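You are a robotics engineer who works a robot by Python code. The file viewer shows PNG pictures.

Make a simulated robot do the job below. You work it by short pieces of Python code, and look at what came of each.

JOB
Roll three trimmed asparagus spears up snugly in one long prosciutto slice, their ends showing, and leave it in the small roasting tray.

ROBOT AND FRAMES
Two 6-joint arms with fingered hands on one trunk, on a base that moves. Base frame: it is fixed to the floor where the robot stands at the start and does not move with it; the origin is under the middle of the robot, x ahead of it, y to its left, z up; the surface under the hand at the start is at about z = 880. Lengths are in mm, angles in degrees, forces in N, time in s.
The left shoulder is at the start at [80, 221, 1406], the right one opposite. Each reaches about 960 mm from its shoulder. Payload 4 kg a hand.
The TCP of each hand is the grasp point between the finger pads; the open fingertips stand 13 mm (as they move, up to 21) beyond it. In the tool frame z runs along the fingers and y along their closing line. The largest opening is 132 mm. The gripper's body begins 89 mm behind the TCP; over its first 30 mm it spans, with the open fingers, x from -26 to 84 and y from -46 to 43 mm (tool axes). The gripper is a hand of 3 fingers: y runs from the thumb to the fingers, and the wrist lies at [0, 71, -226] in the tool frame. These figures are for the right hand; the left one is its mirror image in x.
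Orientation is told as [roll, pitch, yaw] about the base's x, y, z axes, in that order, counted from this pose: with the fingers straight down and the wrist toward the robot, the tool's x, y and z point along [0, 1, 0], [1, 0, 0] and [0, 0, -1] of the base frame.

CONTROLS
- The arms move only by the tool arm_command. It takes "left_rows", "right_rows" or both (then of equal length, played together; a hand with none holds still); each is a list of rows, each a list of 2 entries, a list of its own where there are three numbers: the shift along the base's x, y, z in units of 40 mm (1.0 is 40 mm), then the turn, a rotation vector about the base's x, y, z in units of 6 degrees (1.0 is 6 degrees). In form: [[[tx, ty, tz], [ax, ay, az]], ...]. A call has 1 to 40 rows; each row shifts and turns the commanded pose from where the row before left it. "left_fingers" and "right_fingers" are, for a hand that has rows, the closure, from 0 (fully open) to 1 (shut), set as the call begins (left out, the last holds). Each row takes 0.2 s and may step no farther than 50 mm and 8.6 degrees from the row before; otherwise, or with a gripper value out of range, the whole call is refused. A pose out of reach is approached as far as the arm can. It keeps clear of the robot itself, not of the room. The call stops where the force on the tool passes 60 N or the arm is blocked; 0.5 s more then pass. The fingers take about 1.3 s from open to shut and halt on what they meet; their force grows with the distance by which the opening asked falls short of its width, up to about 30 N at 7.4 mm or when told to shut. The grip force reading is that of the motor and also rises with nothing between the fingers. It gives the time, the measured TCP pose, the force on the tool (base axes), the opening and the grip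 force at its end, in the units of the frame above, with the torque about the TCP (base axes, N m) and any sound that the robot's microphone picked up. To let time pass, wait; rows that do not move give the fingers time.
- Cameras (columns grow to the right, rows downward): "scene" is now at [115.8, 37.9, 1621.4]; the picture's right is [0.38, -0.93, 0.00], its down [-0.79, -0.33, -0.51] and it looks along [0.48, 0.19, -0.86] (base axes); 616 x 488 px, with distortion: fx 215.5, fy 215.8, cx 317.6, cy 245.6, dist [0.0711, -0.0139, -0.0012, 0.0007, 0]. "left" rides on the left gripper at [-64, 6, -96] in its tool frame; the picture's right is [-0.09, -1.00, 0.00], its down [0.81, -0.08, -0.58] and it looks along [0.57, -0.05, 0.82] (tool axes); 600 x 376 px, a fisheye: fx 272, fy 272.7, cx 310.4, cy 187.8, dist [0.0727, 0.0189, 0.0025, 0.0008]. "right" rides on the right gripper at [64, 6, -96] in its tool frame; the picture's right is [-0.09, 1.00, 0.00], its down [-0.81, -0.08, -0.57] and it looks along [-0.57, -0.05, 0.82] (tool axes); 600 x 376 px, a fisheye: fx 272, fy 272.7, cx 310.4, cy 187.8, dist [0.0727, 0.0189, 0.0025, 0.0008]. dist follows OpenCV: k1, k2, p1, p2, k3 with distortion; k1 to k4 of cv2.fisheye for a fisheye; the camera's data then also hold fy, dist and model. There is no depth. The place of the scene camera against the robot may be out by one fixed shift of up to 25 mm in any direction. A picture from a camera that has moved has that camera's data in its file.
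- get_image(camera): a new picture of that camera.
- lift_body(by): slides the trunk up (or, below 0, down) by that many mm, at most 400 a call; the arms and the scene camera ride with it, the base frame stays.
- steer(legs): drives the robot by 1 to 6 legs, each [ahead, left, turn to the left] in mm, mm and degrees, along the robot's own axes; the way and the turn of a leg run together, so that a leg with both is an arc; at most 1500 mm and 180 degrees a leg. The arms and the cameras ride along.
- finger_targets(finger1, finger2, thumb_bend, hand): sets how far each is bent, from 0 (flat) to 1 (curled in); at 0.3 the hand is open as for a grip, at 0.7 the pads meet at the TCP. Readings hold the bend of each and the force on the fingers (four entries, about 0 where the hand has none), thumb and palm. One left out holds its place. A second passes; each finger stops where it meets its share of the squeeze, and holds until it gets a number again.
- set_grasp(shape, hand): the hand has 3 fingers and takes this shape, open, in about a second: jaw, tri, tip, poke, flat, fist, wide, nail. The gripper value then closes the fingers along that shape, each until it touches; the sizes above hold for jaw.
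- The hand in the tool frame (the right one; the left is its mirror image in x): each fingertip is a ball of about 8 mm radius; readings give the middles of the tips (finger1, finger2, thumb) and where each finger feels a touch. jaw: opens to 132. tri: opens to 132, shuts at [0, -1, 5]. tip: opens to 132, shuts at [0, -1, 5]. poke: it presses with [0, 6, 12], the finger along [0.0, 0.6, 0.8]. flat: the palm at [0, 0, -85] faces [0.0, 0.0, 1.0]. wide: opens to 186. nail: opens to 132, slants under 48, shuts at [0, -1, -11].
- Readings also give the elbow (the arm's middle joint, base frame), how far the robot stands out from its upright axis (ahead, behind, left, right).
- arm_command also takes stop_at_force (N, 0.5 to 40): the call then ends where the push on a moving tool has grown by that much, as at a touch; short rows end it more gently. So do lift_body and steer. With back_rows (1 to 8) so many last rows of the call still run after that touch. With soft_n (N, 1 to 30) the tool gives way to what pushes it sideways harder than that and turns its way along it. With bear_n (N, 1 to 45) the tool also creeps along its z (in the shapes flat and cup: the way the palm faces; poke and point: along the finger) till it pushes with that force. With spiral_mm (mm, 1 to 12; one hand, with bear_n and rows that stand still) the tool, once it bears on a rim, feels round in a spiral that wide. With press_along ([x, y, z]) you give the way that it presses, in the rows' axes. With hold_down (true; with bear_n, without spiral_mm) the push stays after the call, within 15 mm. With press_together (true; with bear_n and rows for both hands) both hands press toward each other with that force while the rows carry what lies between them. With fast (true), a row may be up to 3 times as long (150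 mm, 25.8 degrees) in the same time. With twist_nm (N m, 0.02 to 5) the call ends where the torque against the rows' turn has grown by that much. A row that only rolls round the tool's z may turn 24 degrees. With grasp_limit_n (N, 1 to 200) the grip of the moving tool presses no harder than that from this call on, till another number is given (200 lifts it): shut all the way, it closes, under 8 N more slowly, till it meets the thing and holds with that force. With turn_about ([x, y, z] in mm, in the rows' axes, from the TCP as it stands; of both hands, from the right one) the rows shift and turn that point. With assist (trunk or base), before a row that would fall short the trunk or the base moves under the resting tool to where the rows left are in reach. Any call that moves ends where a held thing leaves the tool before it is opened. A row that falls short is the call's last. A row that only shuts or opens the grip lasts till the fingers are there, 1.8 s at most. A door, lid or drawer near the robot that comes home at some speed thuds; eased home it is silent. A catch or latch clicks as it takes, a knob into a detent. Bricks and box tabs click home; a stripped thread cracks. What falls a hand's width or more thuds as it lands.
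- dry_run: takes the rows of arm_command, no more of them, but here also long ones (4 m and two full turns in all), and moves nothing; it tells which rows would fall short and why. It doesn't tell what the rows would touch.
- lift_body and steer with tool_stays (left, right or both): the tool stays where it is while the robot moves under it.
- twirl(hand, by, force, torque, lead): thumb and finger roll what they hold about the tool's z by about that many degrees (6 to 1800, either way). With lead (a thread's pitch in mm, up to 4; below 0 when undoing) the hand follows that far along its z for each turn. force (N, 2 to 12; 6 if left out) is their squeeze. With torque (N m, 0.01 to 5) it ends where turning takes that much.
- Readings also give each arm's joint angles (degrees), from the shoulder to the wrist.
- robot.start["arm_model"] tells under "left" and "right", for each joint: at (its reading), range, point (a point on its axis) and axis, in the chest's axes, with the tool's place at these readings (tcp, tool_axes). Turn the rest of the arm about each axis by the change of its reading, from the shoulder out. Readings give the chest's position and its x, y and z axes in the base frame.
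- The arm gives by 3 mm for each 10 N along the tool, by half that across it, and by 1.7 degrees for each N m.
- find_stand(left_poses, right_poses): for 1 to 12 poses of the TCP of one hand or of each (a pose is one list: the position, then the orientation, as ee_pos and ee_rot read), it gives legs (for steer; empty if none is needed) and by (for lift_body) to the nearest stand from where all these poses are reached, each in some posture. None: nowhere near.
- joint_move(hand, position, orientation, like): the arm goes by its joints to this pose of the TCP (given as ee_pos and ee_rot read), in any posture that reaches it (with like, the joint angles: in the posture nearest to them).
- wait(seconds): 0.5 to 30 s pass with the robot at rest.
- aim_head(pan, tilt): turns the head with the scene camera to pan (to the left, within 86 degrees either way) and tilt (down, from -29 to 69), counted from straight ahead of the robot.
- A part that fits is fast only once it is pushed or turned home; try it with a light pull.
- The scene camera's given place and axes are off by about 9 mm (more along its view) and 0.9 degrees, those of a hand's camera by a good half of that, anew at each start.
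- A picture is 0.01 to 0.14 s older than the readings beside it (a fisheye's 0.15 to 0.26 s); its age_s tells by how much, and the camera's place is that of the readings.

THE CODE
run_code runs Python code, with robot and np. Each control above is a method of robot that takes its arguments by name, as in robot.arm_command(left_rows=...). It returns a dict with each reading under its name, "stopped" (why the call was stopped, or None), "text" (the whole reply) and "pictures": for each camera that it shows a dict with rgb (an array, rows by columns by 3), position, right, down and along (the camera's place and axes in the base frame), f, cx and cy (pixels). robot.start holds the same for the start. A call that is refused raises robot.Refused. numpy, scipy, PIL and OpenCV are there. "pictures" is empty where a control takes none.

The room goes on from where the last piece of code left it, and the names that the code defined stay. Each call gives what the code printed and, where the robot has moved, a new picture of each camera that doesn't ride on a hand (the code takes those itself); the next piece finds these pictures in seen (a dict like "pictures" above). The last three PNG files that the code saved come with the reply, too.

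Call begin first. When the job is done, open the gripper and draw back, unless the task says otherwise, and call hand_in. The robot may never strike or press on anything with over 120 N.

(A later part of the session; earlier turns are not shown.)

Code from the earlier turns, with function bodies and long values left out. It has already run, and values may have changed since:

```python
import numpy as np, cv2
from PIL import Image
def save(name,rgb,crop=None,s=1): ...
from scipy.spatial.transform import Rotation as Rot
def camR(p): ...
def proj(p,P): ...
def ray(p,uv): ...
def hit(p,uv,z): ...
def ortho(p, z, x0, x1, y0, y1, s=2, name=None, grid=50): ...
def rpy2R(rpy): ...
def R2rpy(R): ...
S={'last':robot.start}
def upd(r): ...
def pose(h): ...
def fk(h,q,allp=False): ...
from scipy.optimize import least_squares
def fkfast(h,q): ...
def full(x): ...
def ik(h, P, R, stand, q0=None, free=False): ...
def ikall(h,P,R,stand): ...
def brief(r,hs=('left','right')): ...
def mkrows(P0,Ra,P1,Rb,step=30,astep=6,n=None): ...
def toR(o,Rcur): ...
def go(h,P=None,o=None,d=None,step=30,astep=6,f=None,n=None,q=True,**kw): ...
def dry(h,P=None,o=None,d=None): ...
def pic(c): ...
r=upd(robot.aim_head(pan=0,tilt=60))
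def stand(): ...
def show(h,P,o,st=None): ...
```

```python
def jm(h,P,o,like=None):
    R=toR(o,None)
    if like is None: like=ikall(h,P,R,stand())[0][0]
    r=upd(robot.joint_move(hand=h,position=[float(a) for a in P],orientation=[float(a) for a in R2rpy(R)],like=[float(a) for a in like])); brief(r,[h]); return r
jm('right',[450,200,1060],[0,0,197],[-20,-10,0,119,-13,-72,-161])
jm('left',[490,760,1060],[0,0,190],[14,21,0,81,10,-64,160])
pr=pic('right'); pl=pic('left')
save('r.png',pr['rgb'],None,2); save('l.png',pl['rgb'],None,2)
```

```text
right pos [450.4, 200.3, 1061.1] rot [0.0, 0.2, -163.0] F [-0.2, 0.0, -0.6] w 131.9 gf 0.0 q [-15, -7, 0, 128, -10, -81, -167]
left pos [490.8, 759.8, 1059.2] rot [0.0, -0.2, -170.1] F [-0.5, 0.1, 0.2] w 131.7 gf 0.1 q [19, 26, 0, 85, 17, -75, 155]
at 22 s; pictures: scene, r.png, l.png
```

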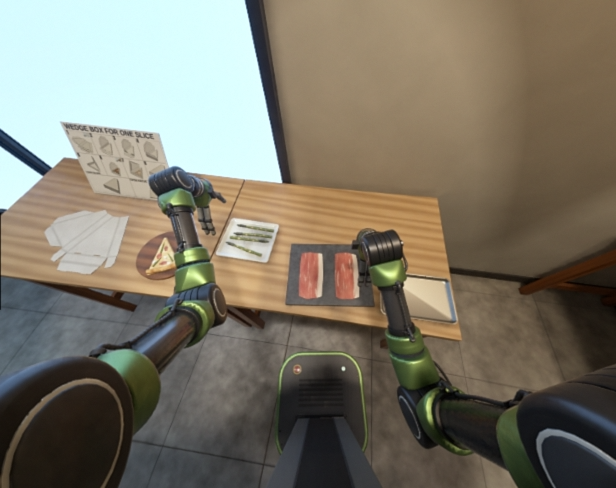

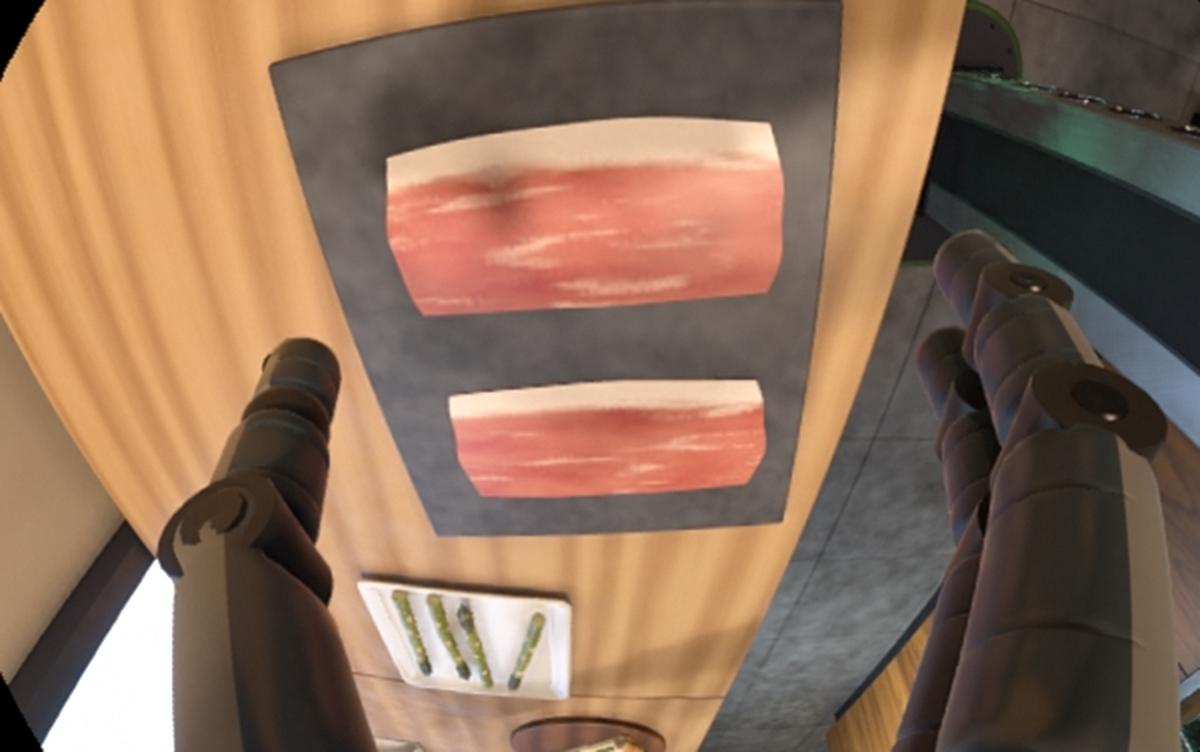

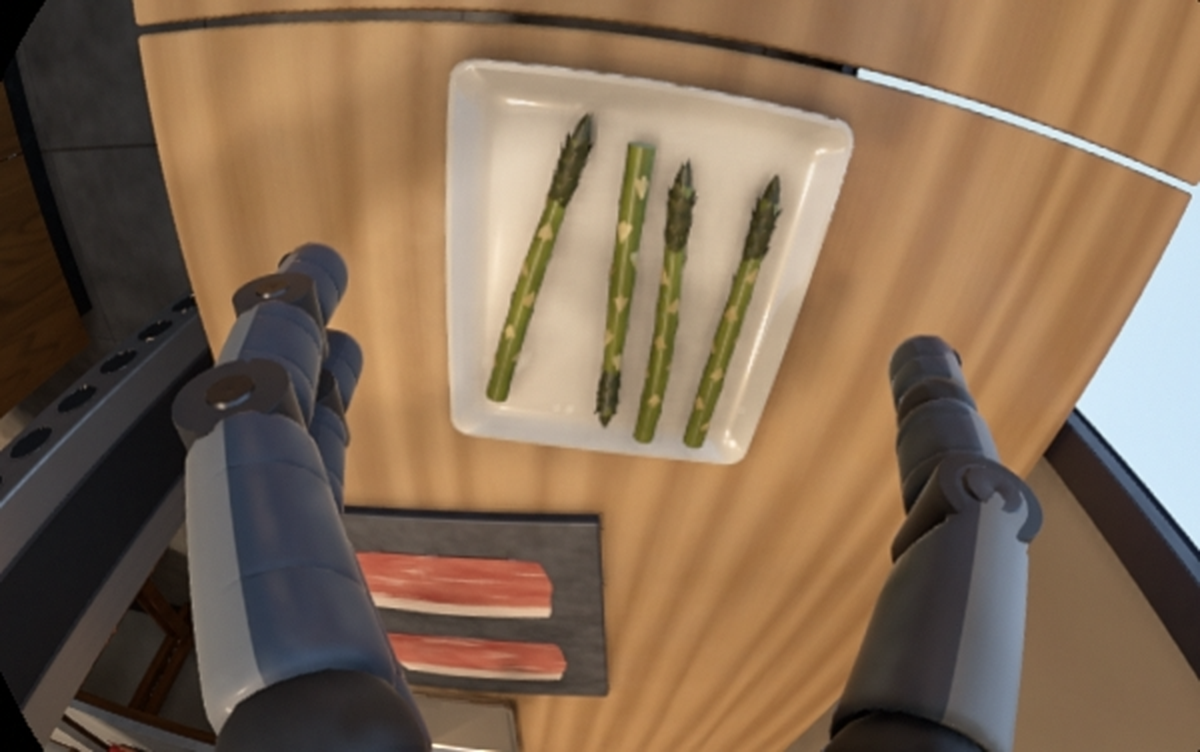

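```python
TH=17.0
U=np.array([np.cos(np.radians(TH)),np.sin(np.radians(TH)),0]); V=np.array([-U[1],U[0],0]); Z=np.array([0,0,1.])
def W(u,v,z): return u*U+v*V+z*Z
def uvz(P): P=np.asarray(P,float); return np.stack([P@U,P@V,P@Z],-1)
def orth(p,z,u0,u1,v0,v1,s=3,name=None,grid=20):
    q=dict(p)
    for k in ('position','right','down','along'): q[k]=uvz(p[k])
    return ortho(q,z,u0,u1,v0,v1,s,name,grid)
orth(pr,886,350,690,-30,370,2.8,'a.png')
orth(pl,892,560,820,390,680,3.5,'b.png')
# triangulate slate corners using both cameras
def tri(obs):
    A=np.zeros((3,3)); b=np.zeros(3)
    for p_,uv in obs:
        d=ray(p_,uv)[0]; M=np.eye(3)-np.outer(d,d); A+=M; b+=M@np.array(p_['position'])
    X=np.linalg.solve(A,b); return X,[float(np.linalg.norm(proj(p_,X)[0]-uv).round(1)) for p_,uv in obs]
def h2(x,y,s=2): return np.array([(x+.5)/s-.5,(y+.5)/s-.5])
for a,b in [((436,535),(598,514)),((271,66),(606,694)),((481,497),(540,563)),((449,396),(551,616)),((389,157),(560,678))]:
    X,e=tri([(pr,h2(*a)),(pl,h2(*b))]); print(uvz(X).round(1),e)
```

```text
[666.4 329.7 884.8] [0.7, 0.7]
[656.  -18.7 884.4] [3.2, 1.3]
[613.9 277.8 892. ] [0.7, 0.6]
[611.9 187.5 889.4] [0.5, 0.4]
[604.8  38.9 887.2] [1.1, 0.5]
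at 22 s; pictures: a.png, b.png
```

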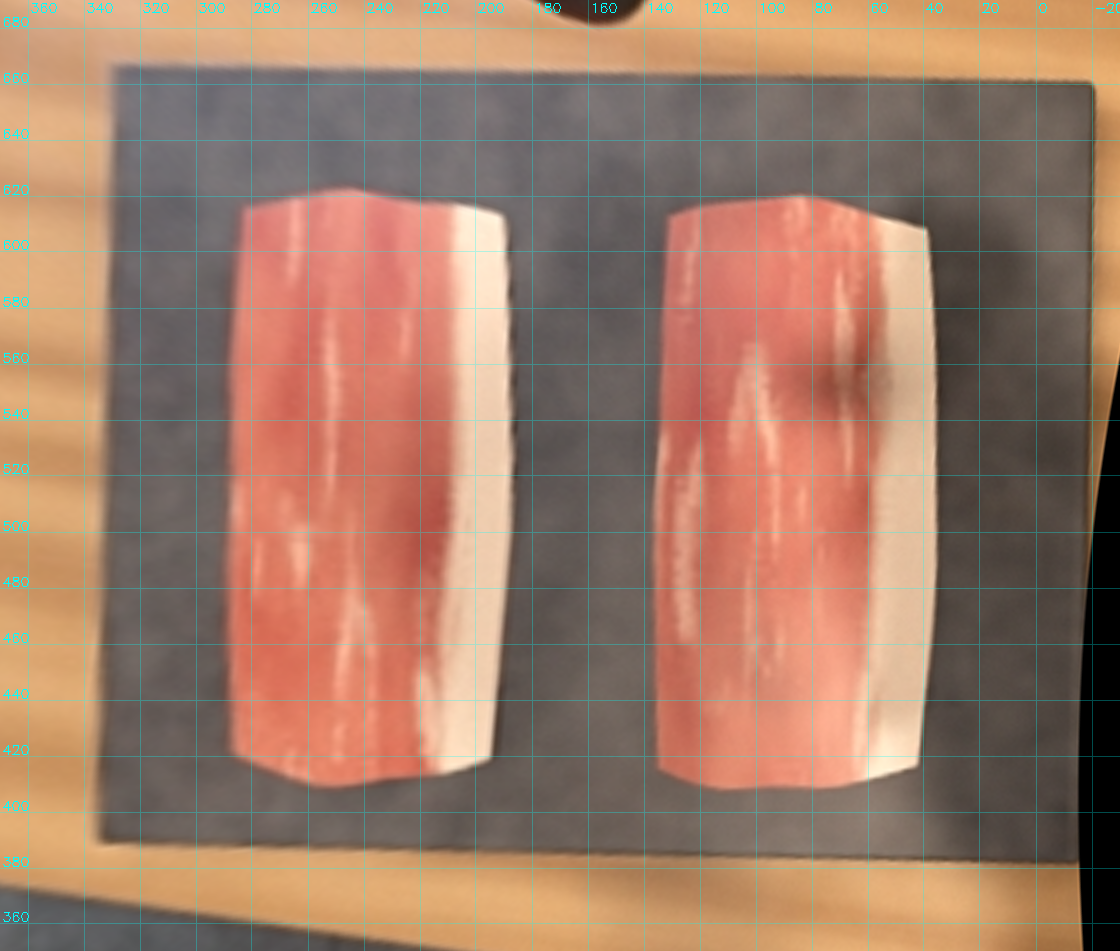

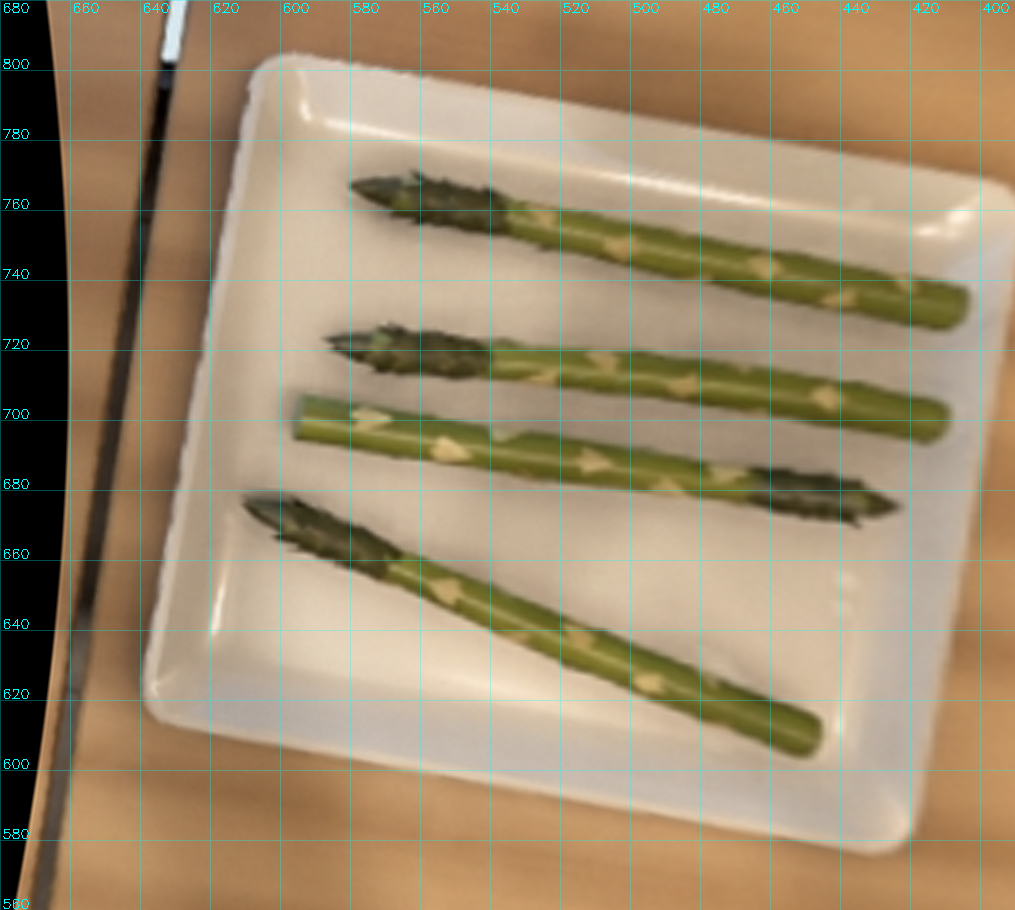

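```python
RD=rpy2R([0,0,197])
def st(h):
    r=S['last']; P,R=pose(h)
    tips=uvz(P+np.array(r[h+'_fingertips'])@R.T)
    print(h,'uvz',uvz(P).round(1),'rot',r[h+'_ee_rot'],'F',uvz(r[h+'_ft_force']).round(1),'w',r[h+'_width'],'gf',r[h+'_finger_force'],'ff',r[h+'_finger forces'],'\n   tips',tips.round(1).tolist(),'q',[round(a) for a in r[h+'_joint angles']], ('STOP '+str(r['stopped'])) if r.get('stopped') else '')
def g(h,u=None,v=None,z=None,o=None,**kw):
    c=uvz(pose(h)[0]); t=[c[i] if a is None else a for i,a in enumerate((u,v,z))]
    quiet=kw.pop('quiet',False)
    r=go(h,W(*t),o,q=False,**kw)
    err=np.linalg.norm(pose(h)[0]-W(*t))
    if not quiet or r['stopped'] or err>3: st(h)
    if err>3 and not r['stopped']: print('   !! short by',round(err,1)); print(r['text'][:400])
    return r
g('right',540,8,960,RD,f=0.9)
pa=pic('right')
g('right',z=912)
r=g('right',z=890,step=2,stop_at_force=2.5); print(r['text'])
pb=pic('right'); save('r.png',pb['rgb'],None,2)
g('right',z=930)
```

```text
right uvz [536.2  13.5 968.5] rot [0.3, -0.2, -163.5] F [-0.7  0.1 -0.1] w 39.2 gf 0.1 ff [0.1, 0.0, 0.1, 0.0, 0.0, 0.0] 
   tips [[507.8, 1.5, 964.1], [507.7, 25.5, 963.3], [565.3, 12.9, 964.0]] q [-6, -5, 0, 110, -5, -65, -173] 
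   !! short by 10.8
clock: 24.0
left_ee_pos: [490.5, 759.7, 1059.3]
left_ee_rot: [0.0, -0.2, -170.1]
left_ft_force: [-0.1, -0.5, 0.1]
left_torque: [0.01, 0.02, 0.02]
left_width: 131.7
left_finger_force: 0.1
left_shape: jaw
left_bend: [0.3, 0.3, 0.3]
left_finger forces: [0.0, 0.1, 0.0, 0.0, 0.0, 0.0]
left_fingertips: [[-12.1, 74.3, 5.6], [12.2, 73.5, 5.4], [-0.1, -75.1, 3.4]]
left_joint angles: [18.9, 25.6, 0.0, 85.3,
right uvz [532.5  14.7 913.7] rot [0.3, -0.1, -163.6] F [0.1 0.2 0.4] w 13.5 gf 0.0 ff [0.0, 0.0, 0.1, 0.0, 0.0, 0.1] 
   tips [[518.2, 2.8, 908.9], [517.3, 26.8, 908.4], [548.0, 15.1, 910.6]] q [-7, -6, 0, 101, -6, -56, -171] 
   !! short by 4.3
clock: 26.2
left_ee_pos: [490.6, 759.8, 1059.2]
left_ee_rot: [0.0, -0.3, -170.1]
left_ft_force: [0.8, 0.5, -0.7]
left_torque: [0.03, 0.01, 0.05]
left_width: 131.7
left_finger_force: 0.1
left_shape: jaw
left_bend: [0.3, 0.3, 0.3]
left_finger forces: [0.0, 0.1, 0.0, 0.1, 0.0, 0.0]
left_fingertips: [[-12.1, 74.3, 5.6], [12.2, 73.5, 5.4], [-0.1, -75.1, 3.4]]
left_joint angles: [18.9, 25.6, 0.0, 85.2, 
right uvz [535.4  16.3 906.5] rot [0.3, -0.1, -163.4] F [-0.1  0.1  0.7] w 13.8 gf 0.1 ff [0.0, 0.0, 0.1, 0.0, 0.3, 0.0] 
   tips [[521.2, 4.4, 901.7], [520.1, 28.4, 901.2], [550.9, 16.8, 903.4]] q [-6, -6, 0, 100, -6, -55, -171] STOP stopped in row 6 (right hand): the force on the tool changed by as much as was asked; the commanded pose now lies on the row's line, as far along as the tool got
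clock: 27.9
left_ee_pos: [491.1, 759.9, 1059.0]
left_ee_rot: [0.0, -0.3, -170.1]
left_ft_force: [0.0, 1.3, -1.5]
left_torque: [-0.02, -0.01, -0.01]
left_width: 131.7
left_finger_force: 0.1
left_shape: jaw
left_bend: [0.3, 0.3, 0.3]
left_finger forces: [0.1, 0.1, 0.0, 0.0, 0.0, 0.0]
left_fingertips: [[-12.1, 74.3, 5.6], [12.2, 73.5, 5.4], [-0.1, -75.1, 3.4]]
left_joint angles: [18.9, 25.7, 0.0, 85.2, 17.2, -74.6, 154.6]
left_elbow: [148.6, 550.1, 1199.9]
right_ee_pos: [507.2, 172.1, 906.5]
right_ee_rot: [0.3, -0.1, -163.4]
right_ft_force: [-0.1, 0.1, 0.7]
right_torque: [-0.01, 0.01, 0.01]
right_width: 13.8
right_finger_force: 0.1
right_shape: jaw
right_bend: [0.66, 0.66, 0.66]
right_finger forces: [0.0, 0.0, 0.1, 0.0, 0.3, 0.0]
right_fingertips: [[12.0, 14.1, 4.9], [-12.0, 15.3, 5.3], [-0.6, -15.5, 3.1]]
right_touch: [-, -, [-5.0, -15.9, 14.4]]
right_joint angles: [-6.5, -5.8, 0.0, 100.1, -6.1, -54.7, -171.0]
right_elbow: [121.6, 12.2, 1143.7]
right joints allow a turn about the tool's z of: [110.0, 0.0]
trunk travel left (down, up): [-775.0, 65.0]
robot x, y, heading: [-20.4, 201.6, 17.2]
stands out: [741.0, 290.0, 474.0, 299.0]
chest position: [-17.2, 202.8, 1522.8]
chest axes: [[0.9547, 0.2974, -0.0026], [-0.2974, 0.9547, -0.0005], [0.0024, 0.0012, 1.0]]
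head pan, tilt: [-0.1, 60.0]
stopped in row 6 (right hand): the force on the tool changed by as much as was asked; the commanded pose now lies on the row's line, as far along as the tool got
right uvz [533.4  16.1 929. ] rot [0.4, -0.1, -163.5] F [ 0.5 -0.1  0.3] w 14.8 gf 0.0 ff [0.0, 0.0, 0.0, 0.0, 0.1, 0.0] 
   tips [[519.2, 4.1, 924.2], [518.2, 28.1, 923.6], [548.5, 15.6, 924.6]] q [-7, -6, 0, 104, -6, -58, -171]
at 29 s; pictures: scene, r.png
```

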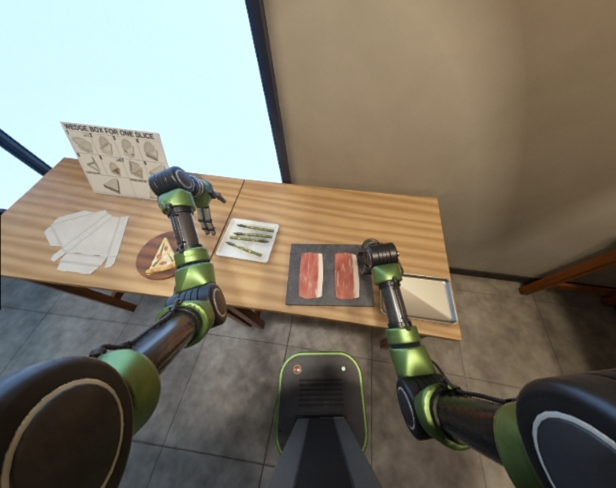

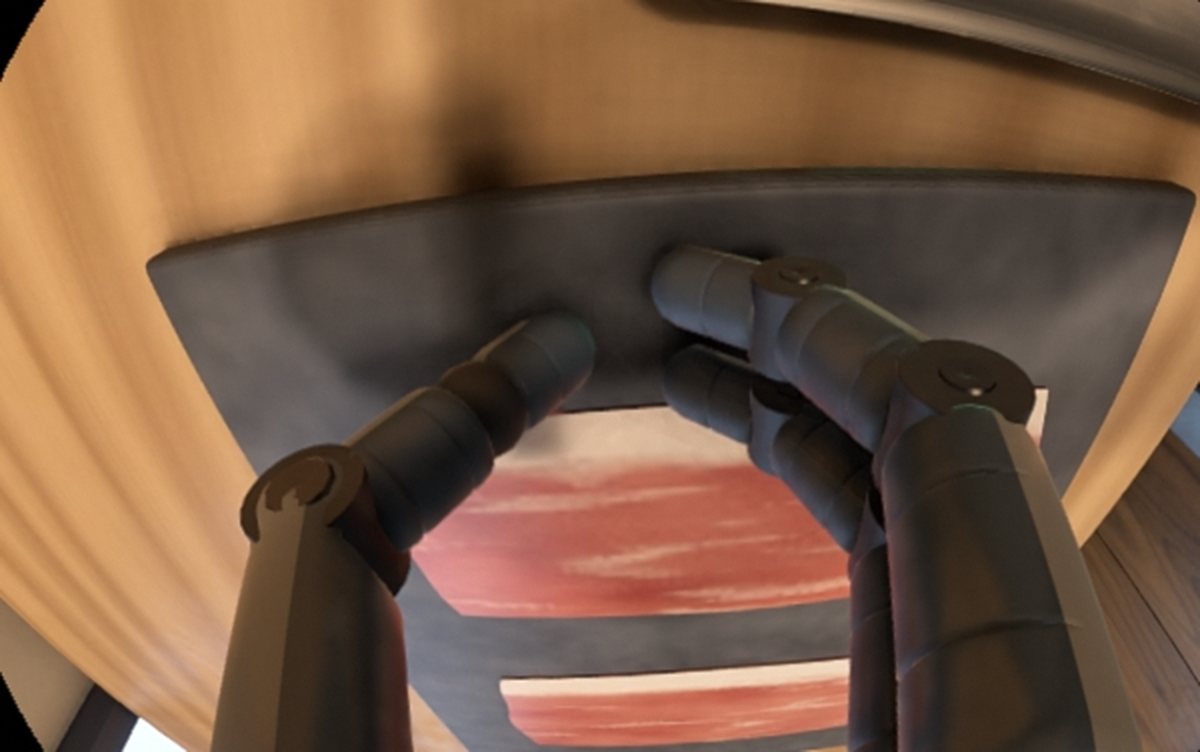

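```python
g('right',500,60,1030,RD,f=0.0)
r=upd(robot.steer(legs=[[0,-110,0]])); print(stand(), uvz([stand()[0],stand()[1],0]))
def Rw(ru=0,rv=0,yaw=0,base=None):
    # turn about u, then v, then z (work frame), from fingers-down pose
    B=RD if base is None else base
    return Rot.from_rotvec(Z*yaw,degrees=True).as_matrix()@Rot.from_rotvec(V*rv,degrees=True).as_matrix()@Rot.from_rotvec(U*ru,degrees=True).as_matrix()@B
def snap(h):
    r=upd(robot.wait(seconds=0.5)); p_=pic(h); p_['P'],p_['R']=pose(h); p_['tips']=np.array(r[h+'_fingertips']); return p_
calR=[]
for (u,v,z,ru,rv,yw) in [(510,60,1000,0,0,0),(510,60,945,0,0,0),(510,100,980,-20,0,-20),(500,60,990,0,0,-50),(520,70,980,-10,-25,-25),(500,70,980,0,20,-25),(510,40,980,20,0,-15),(510,80,990,0,0,-85)]:
    g('right',u,v,z,Rw(ru,rv,yw),quiet=True); calR.append(snap('right'))
g('right',510,60,1020,RD)
Image.fromarray(np.vstack([np.hstack([c['rgb'] for c in calR[i:i+2]]) for i in range(0,8,2)])).save('a.png')
```

```text
right uvz [ 500.6   59.1 1030.3] rot [0.1, 0.1, -163.1] F [-0.6  0.5 -0.1] w 131.8 gf 0.0 ff [0.0, 0.0, 0.0, 0.1, 0.0, 0.0] 
   tips [[426.3, 47.4, 1025.5], [425.9, 71.6, 1024.7], [575.3, 58.9, 1026.2]] q [-15, -7, 0, 122, -10, -76, -166] 
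(12.3, 94.5, 17.5, 1522.3) [39.39167459 86.77462747  0.        ]
right uvz [511.8  76.6 987.9] rot [-2.4, -1.1, 119.4] F [-0.8 -0.1 -1.3] w 131.8 gf 0.1 ff [0.0, 0.0, 0.1, 0.0, 0.0, 0.0] 
   tips [[484.4, 146.7, 984.1], [507.9, 152.3, 984.5], [527.9, 3.8, 982.3]] q [-36, 12, 0, 94, -40, -115, -79] 
   !! short by 4.4
clock: 50.7
left_ee_pos: [522.0, 656.2, 1059.4]
left_ee_rot: [0.0, -0.3, -170.0]
left_ft_force: [-0.4, -0.1, -0.6]
left_torque: [0.01, -0.03, 0.0]
left_width: 131.7
left_finger_force: 0.1
left_shape: jaw
left_bend: [0.3, 0.3, 0.3]
left_finger forces: [0.1, 0.0, 0.1, 0.1, 0.0, 0.0]
left_fingertips: [[-12.1, 74.3, 5.6], [12.2, 73.5, 5.4], [-0.1, -75.1, 3.4]]
left_joint angles: [18.9, 25.6, 0.0, 85.4
right uvz [ 509.3   61.2 1021.3] rot [0.0, -0.4, -163.0] F [ 0.5 -0.1  0.4] w 131.8 gf 0.0 ff [0.0, 0.0, 0.0, 0.0, 0.0, 0.0] 
   tips [[435.1, 49.3, 1017.1], [434.6, 73.5, 1016.4], [584.0, 61.1, 1016.6]] q [-31, 0, 0, 113, -20, -79, -150]
at 54 s; pictures: scene, a.png
```

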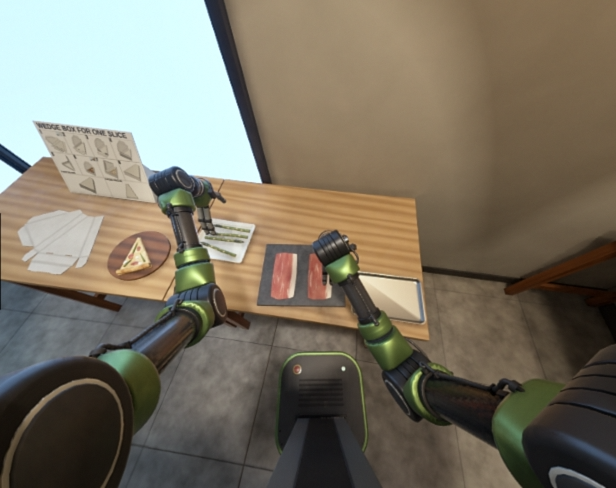

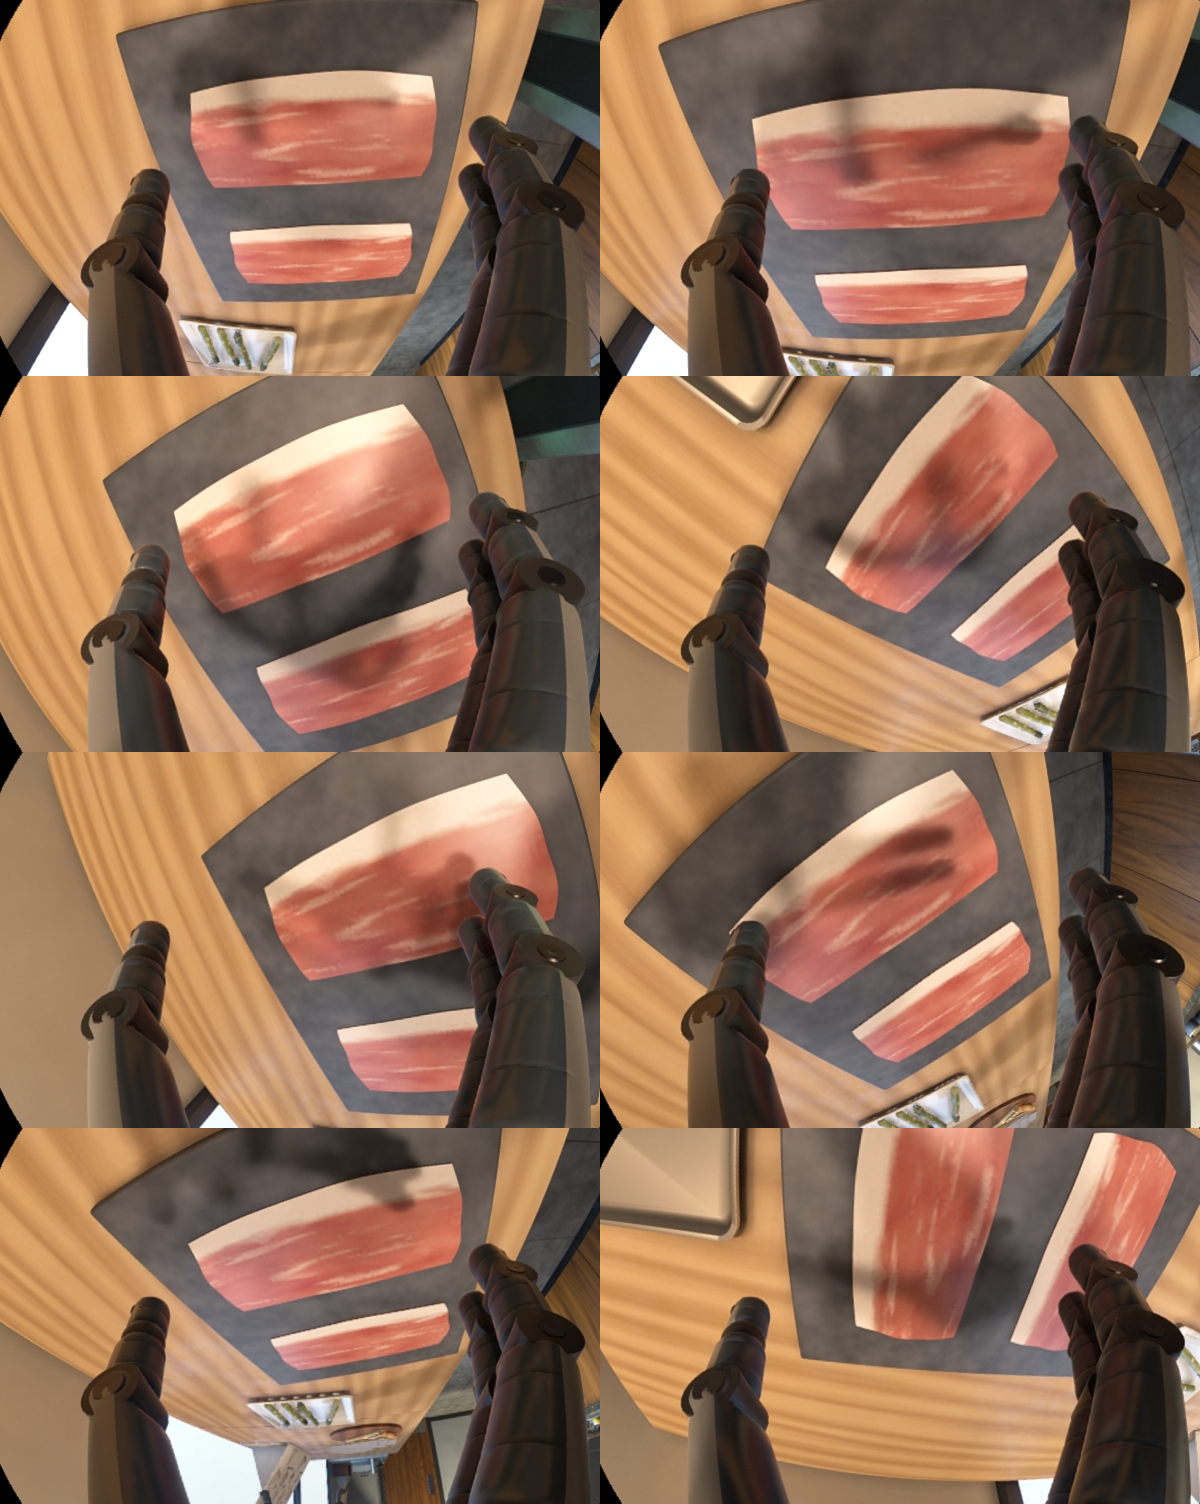

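```python
picks=[dict(A1=(191,94),A2=(432,77),A3=(422,176),A4=(215,187),B1=(230,232),B2=(411,224)),
dict(A1=(752,119),A2=(1068,97),A3=(1044,215),A4=(791,229),B1=(815,276),B2=(1026,266)),
dict(A1=(174,511),A2=(403,404),A3=(450,519),A4=(223,613),B1=(257,668),B4=(301,734)),
dict(A1=(826,570),A3=(1058,456),A4=(906,613),B1=(951,637),B4=(1003,661)),
dict(A1=(265,888),A2=(507,774),A4=(310,981),B1=(338,1029),B4=(369,1090)),
dict(A2=(952,770),A3=(997,871),A4=(810,1003),B1=(853,1033),B2=(1012,922)),
dict(A1=(189,1243),A2=(452,1164),A4=(244,1311),B1=(271,1340),B2=(444,1303)),
dict(A1=(856,1325),A4=(954,1338),B1=(1011,1342),B2=(1094,1133))]
def refine(rgb,uv,w=4):
    gr=rgb[...,0].astype(np.float32); c=np.array([[uv]],np.float32)
    o=cv2.cornerSubPix(gr,c.copy(),(w,w),(-1,-1),(3,40,.01))[0,0]
    return o if np.linalg.norm(o-uv)<2.5 else np.array(uv,float)
obsR=[(i,k,refine(calR[i]['rgb'],np.array([x%600,y%376],float))) for i,d in enumerate(picks) for k,(x,y) in d.items()]
def corr(p_,x):
    q=dict(p_); Rc=camR(p_)
    q['position']=np.array(p_['position'])+x[:3]@Rc
    Rn=Rot.from_rotvec(x[3:6],degrees=True).as_matrix()@Rc
    q['right'],q['down'],q['along']=Rn; return q
names=sorted({k for _,k,_ in obsR})
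X0=np.array([tri([(calR[i],uv) for i,k,uv in obsR if k==n])[0] for n in names])
def res(x):
    X=np.c_[x[7:].reshape(-1,2),np.full(len(names),x[6])]; cs=[corr(c,x) for c in calR]
    return np.r_[np.concatenate([proj(cs[i],X[names.index(k)])[0]-uv for i,k,uv in obsR]),x[:3]/8,x[3:6]/1.]
x0=np.r_[np.zeros(6),892,X0[:,:2].ravel()]
print(np.std(res(x0)))
s=least_squares(res,x0,loss='soft_l1'); print(s.x[:7].round(2),np.std(s.fun))
CAL={'right':s.x[:6]}
PTS={n:np.r_[s.x[7:].reshape(-1,2)[i],s.x[6]] for i,n in enumerate(names)}
for n in names: print(n,uvz(PTS[n]).round(1))
c=corr(calR[1],CAL['right']); im=cv2.resize(c['rgb'],None,fx=2,fy=2,interpolation=cv2.INTER_CUBIC)
def drawtips(im,c,s=2):
    for t in c['tips']:
        X=c['P']+c['R']@t; d=X-c['position']; d/=np.linalg.norm(d); a=np.cross(d,[1,0,0]); a/=np.linalg.norm(a); b=np.cross(d,a)
        ring=proj(c,[X+8*(a*np.cos(k)+b*np.sin(k)) for k in np.linspace(0,6.283,30)])
        cv2.polylines(im,[np.round((ring+.5)*s-.5).astype(np.int32)],True,(0,255,0),1)
drawtips(im,c); Image.fromarray(im).save('a.png')
```

```text
1.6977372261306165
[-2.250e+00  1.580e+00  7.140e+00 -1.000e-01 -1.300e-01 -3.000e-01
  8.924e+02] 0.7416325475034745
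A1 [603.7  41.6 892.4]
A2 [420.   46.1 892.4]
A3 [419.6 134.7 892.4]
A4 [608.2 129.8 892.4]
B1 [608.7 186.7 892.4]
B2 [422.6 192.8 892.4]
B4 [611.7 275.5 892.4]
at 54 s; pictures: a.png
```

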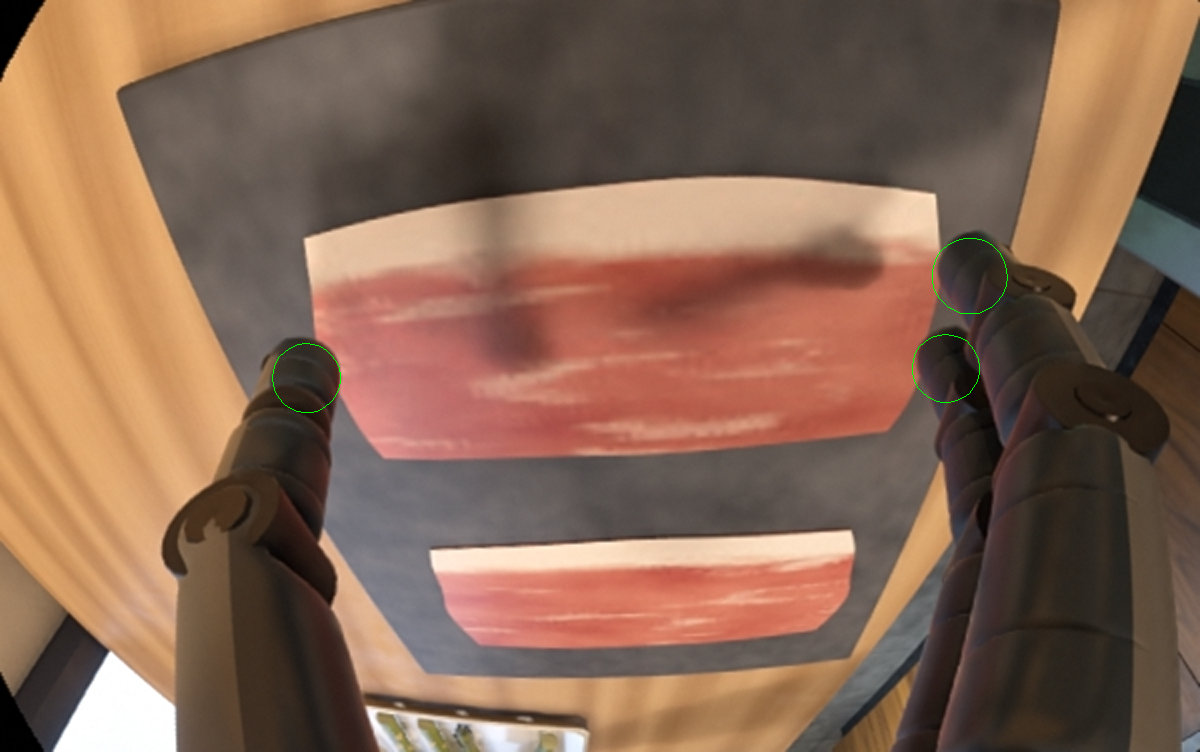

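```python
def snap(h,wait=True):
    r=upd(robot.wait(seconds=0.5)) if wait else S['last']
    p_=pic(h)
    if h in CAL: p_=corr(p_,CAL[h])
    p_['P'],p_['R']=pose(h); p_['tips']=np.array(r[h+'_fingertips']); return p_
def grip(h,f,n=1,**kw):
    r=upd(robot.arm_command(**{h+'_rows':[[[0,0,0],[0,0,0]]]*n,h+'_fingers':float(f)},**kw)); return r
ims=[]
for sh in ['jaw','tri','tip','nail']:
    upd(robot.set_grasp(shape=sh,hand='right'))
    for f in (0.5,0.8,1.0):
        r=grip('right',f); r=upd(robot.wait(seconds=.5))
        print(sh,f,r['right_width'],r['right_fingertips'],r['right_bend'],r['right_finger_force'],r['right_finger forces'])
        if f>.6: ims.append(pic('right')['rgb'])
upd(robot.set_grasp(shape='jaw',hand='right'))
Image.fromarray(np.vstack([np.hstack(ims[i:i+2]) for i in range(0,8,2)])).save('a.png')
```

```text
jaw 0.5 65.5 [[12.3, 41.6, 4.6], [-11.1, 40.5, 4.8], [-0.3, -41.0, 3.9]] [0.5, 0.5, 0.5] 0.1 [0.0, 0.1, 0.1, 0.0, 0.1, 0.1]
jaw 0.8 26.4 [[11.5, 20.8, 4.1], [-11.6, 21.1, 5.3], [-0.4, -22.6, 3.9]] [0.62, 0.62, 0.62] 0.0 [0.0, 0.1, 0.1, 0.0, 0.1, 0.0]
jaw 1.0 0.2 [[11.7, -0.1, 2.2], [-11.9, 0.7, 3.6], [0.0, 2.2, 0.1]] [0.73, 0.73, 0.73] 29.9 [0.0, 0.0, 0.0, 0.1, 0.1, 0.0]
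tri 0.5 65.3 [[12.5, 41.2, 4.4], [-12.4, 40.7, 5.3], [-0.3, -41.4, 3.3]] [0.5, 0.5, 0.5] 0.1 [0.0, 0.0, 0.0, 0.1, 0.0, 0.0]
tri 0.8 26.3 [[12.7, 21.0, 4.9], [-12.0, 20.9, 4.7], [-0.4, -22.3, 3.6]] [0.62, 0.62, 0.62] 0.0 [0.0, 0.0, 0.0, 0.1, 0.0, 0.0]
tri 1.0 0.0 [[12.3, -0.3, 2.2], [-11.5, -0.5, 3.5], [0.4, -0.8, 0.2]] [0.74, 0.74, 0.76] 30.2 [0.0, 0.0, 0.0, 0.0, 0.0, 0.0]
tip 0.5 64.8 [[11.9, 40.7, 5.7], [-11.5, 41.8, 5.2], [0.2, -41.0, 3.6]] [0.5, 0.5, 0.5] 0.0 [0.1, 0.0, 0.0, 0.0, 0.1, 0.0]
tip 0.8 26.2 [[11.9, 21.2, 4.8], [-12.1, 21.1, 5.5], [-0.6, -21.9, 3.4]] [0.62, 0.62, 0.62] 0.0 [0.1, 0.0, 0.0, 0.0, 0.0, 0.0]
tip 1.0 0.0 [[11.2, -0.5, 1.9], [-11.6, -0.9, 3.0], [-0.5, 0.7, 0.1]] [0.74, 0.74, 0.76] 30.4 [0.1, 0.0, 0.0, 0.0, 0.1, 0.1]
nail 0.5 66.2 [[12.2, 41.2, 1.6], [-12.2, 40.9, 1.1], [0.3, -42.2, -0.2]] [0.51, 0.51, 0.48] 0.1 [0.1, 0.1, 0.0, 0.0, 0.0, 0.1]
nail 0.8 27.0 [[11.4, 21.1, -11.3], [-11.8, 21.1, -10.1], [0.4, -21.8, -12.7]] [0.67, 0.68, 0.48] 0.0 [0.0, 0.0, 0.1, 0.0, 0.1, 0.1]
nail 1.0 0.0 [[11.5, -0.3, -13.2], [-12.4, 0.0, -13.1], [-0.4, -2.2, -15.7]] [0.78, 0.78, 0.62] 29.7 [0.0, 0.0, 0.0, 0.1, 0.0, 0.1]
at 86 s; pictures: scene, a.png
```

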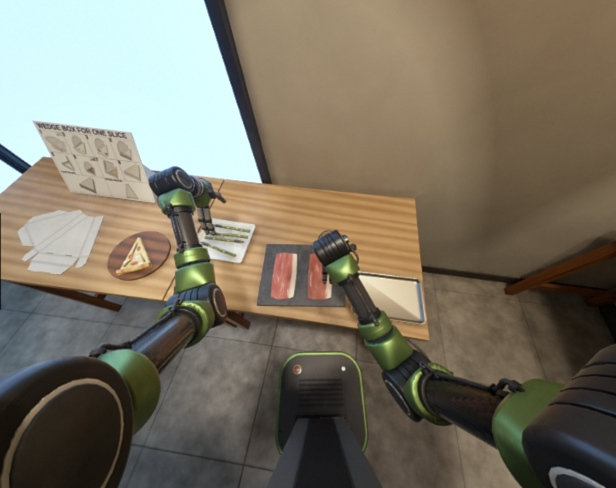

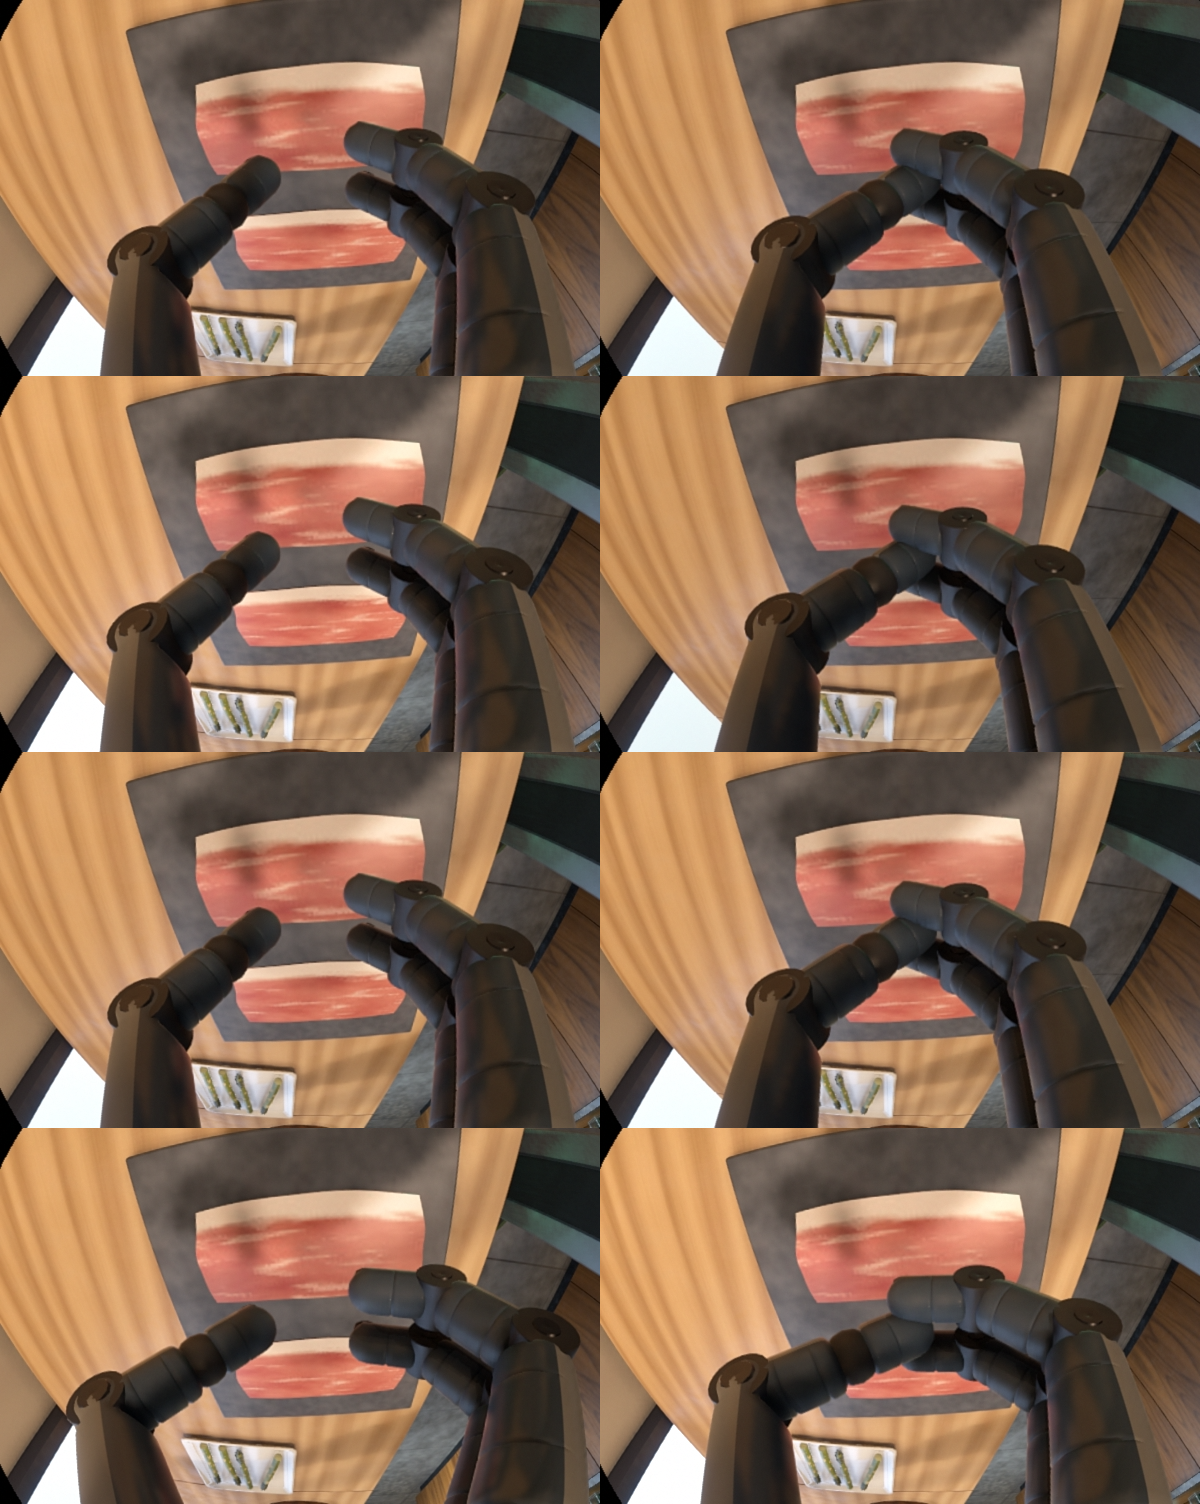

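```python
g('right',480,-40,1040,Rw(0,0,-15))
show('left',W(510,230,1060),RD)
jm('left',W(510,230,1060),RD,[-20,0,0,113,-15,-79,-160])
calL=[]
for (u,v,z,ru,rv,yw) in [(510,230,1000,0,0,5),(510,200,945,0,0,5),(510,190,980,20,0,20),(500,220,990,0,0,50),(520,200,980,10,-25,25),(500,200,980,0,20,25),(510,230,980,-20,0,15),(510,190,980,0,0,75)]:
    g('left',u,v,z,Rw(ru,rv,yw),quiet=True); calL.append(snap('left'))
g('left',510,260,1020,Rw(0,0,10))
ims=[]
for c in calL:
    im=c['rgb'].copy()
    for n,X in PTS.items():
        a=proj(c,X)[0]; cv2.circle(im,(int(round(a[0])),int(round(a[1]))),2,(0,255,0),-1)
    ims.append(im)
Image.fromarray(np.vstack([np.hstack(ims[i:i+2]) for i in range(0,8,2)])).save('a.png')
```

```text
right uvz [ 479.2  -41.5 1038. ] rot [-0.2, 0.4, -178.2] F [-1.1 -0.8 -0.3] w 131.7 gf 0.1 ff [0.1, 0.0, 0.0, 0.1, 0.0, 0.0] 
   tips [[404.4, -33.8, 1033.0], [411.0, -11.4, 1032.8], [551.6, -61.1, 1034.8]] q [-21, -8, 0, 125, -23, -83, -148] 
left [ 420.  369. 1060.] [   0.    0. -163.] [([-14, -4, 0, 124, -9, -81, -168], 4), ([-14, -4, 0, 124, 171, 81, 12], -7)]
left pos [420.4, 367.6, 1060.6] rot [0.0, -0.1, -163.1] F [-0.1, 1.0, 0.3] w 131.7 gf 0.1 q [-14, -4, 0, 124, -9, -81, -168]
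left uvz [ 510.8  260.9 1020.8] rot [0.0, -0.2, -152.9] F [-0.6  0.3  0.5] w 131.7 gf 0.1 ff [0.0, 0.0, 0.0, 0.0, 0.0, 0.0] 
   tips [[435.5, 259.7, 1015.5], [440.5, 236.0, 1015.7], [584.7, 274.1, 1017.1]] q [-11, -6, 0, 119, -13, -76, -160]
at 116 s; pictures: scene, a.png
```

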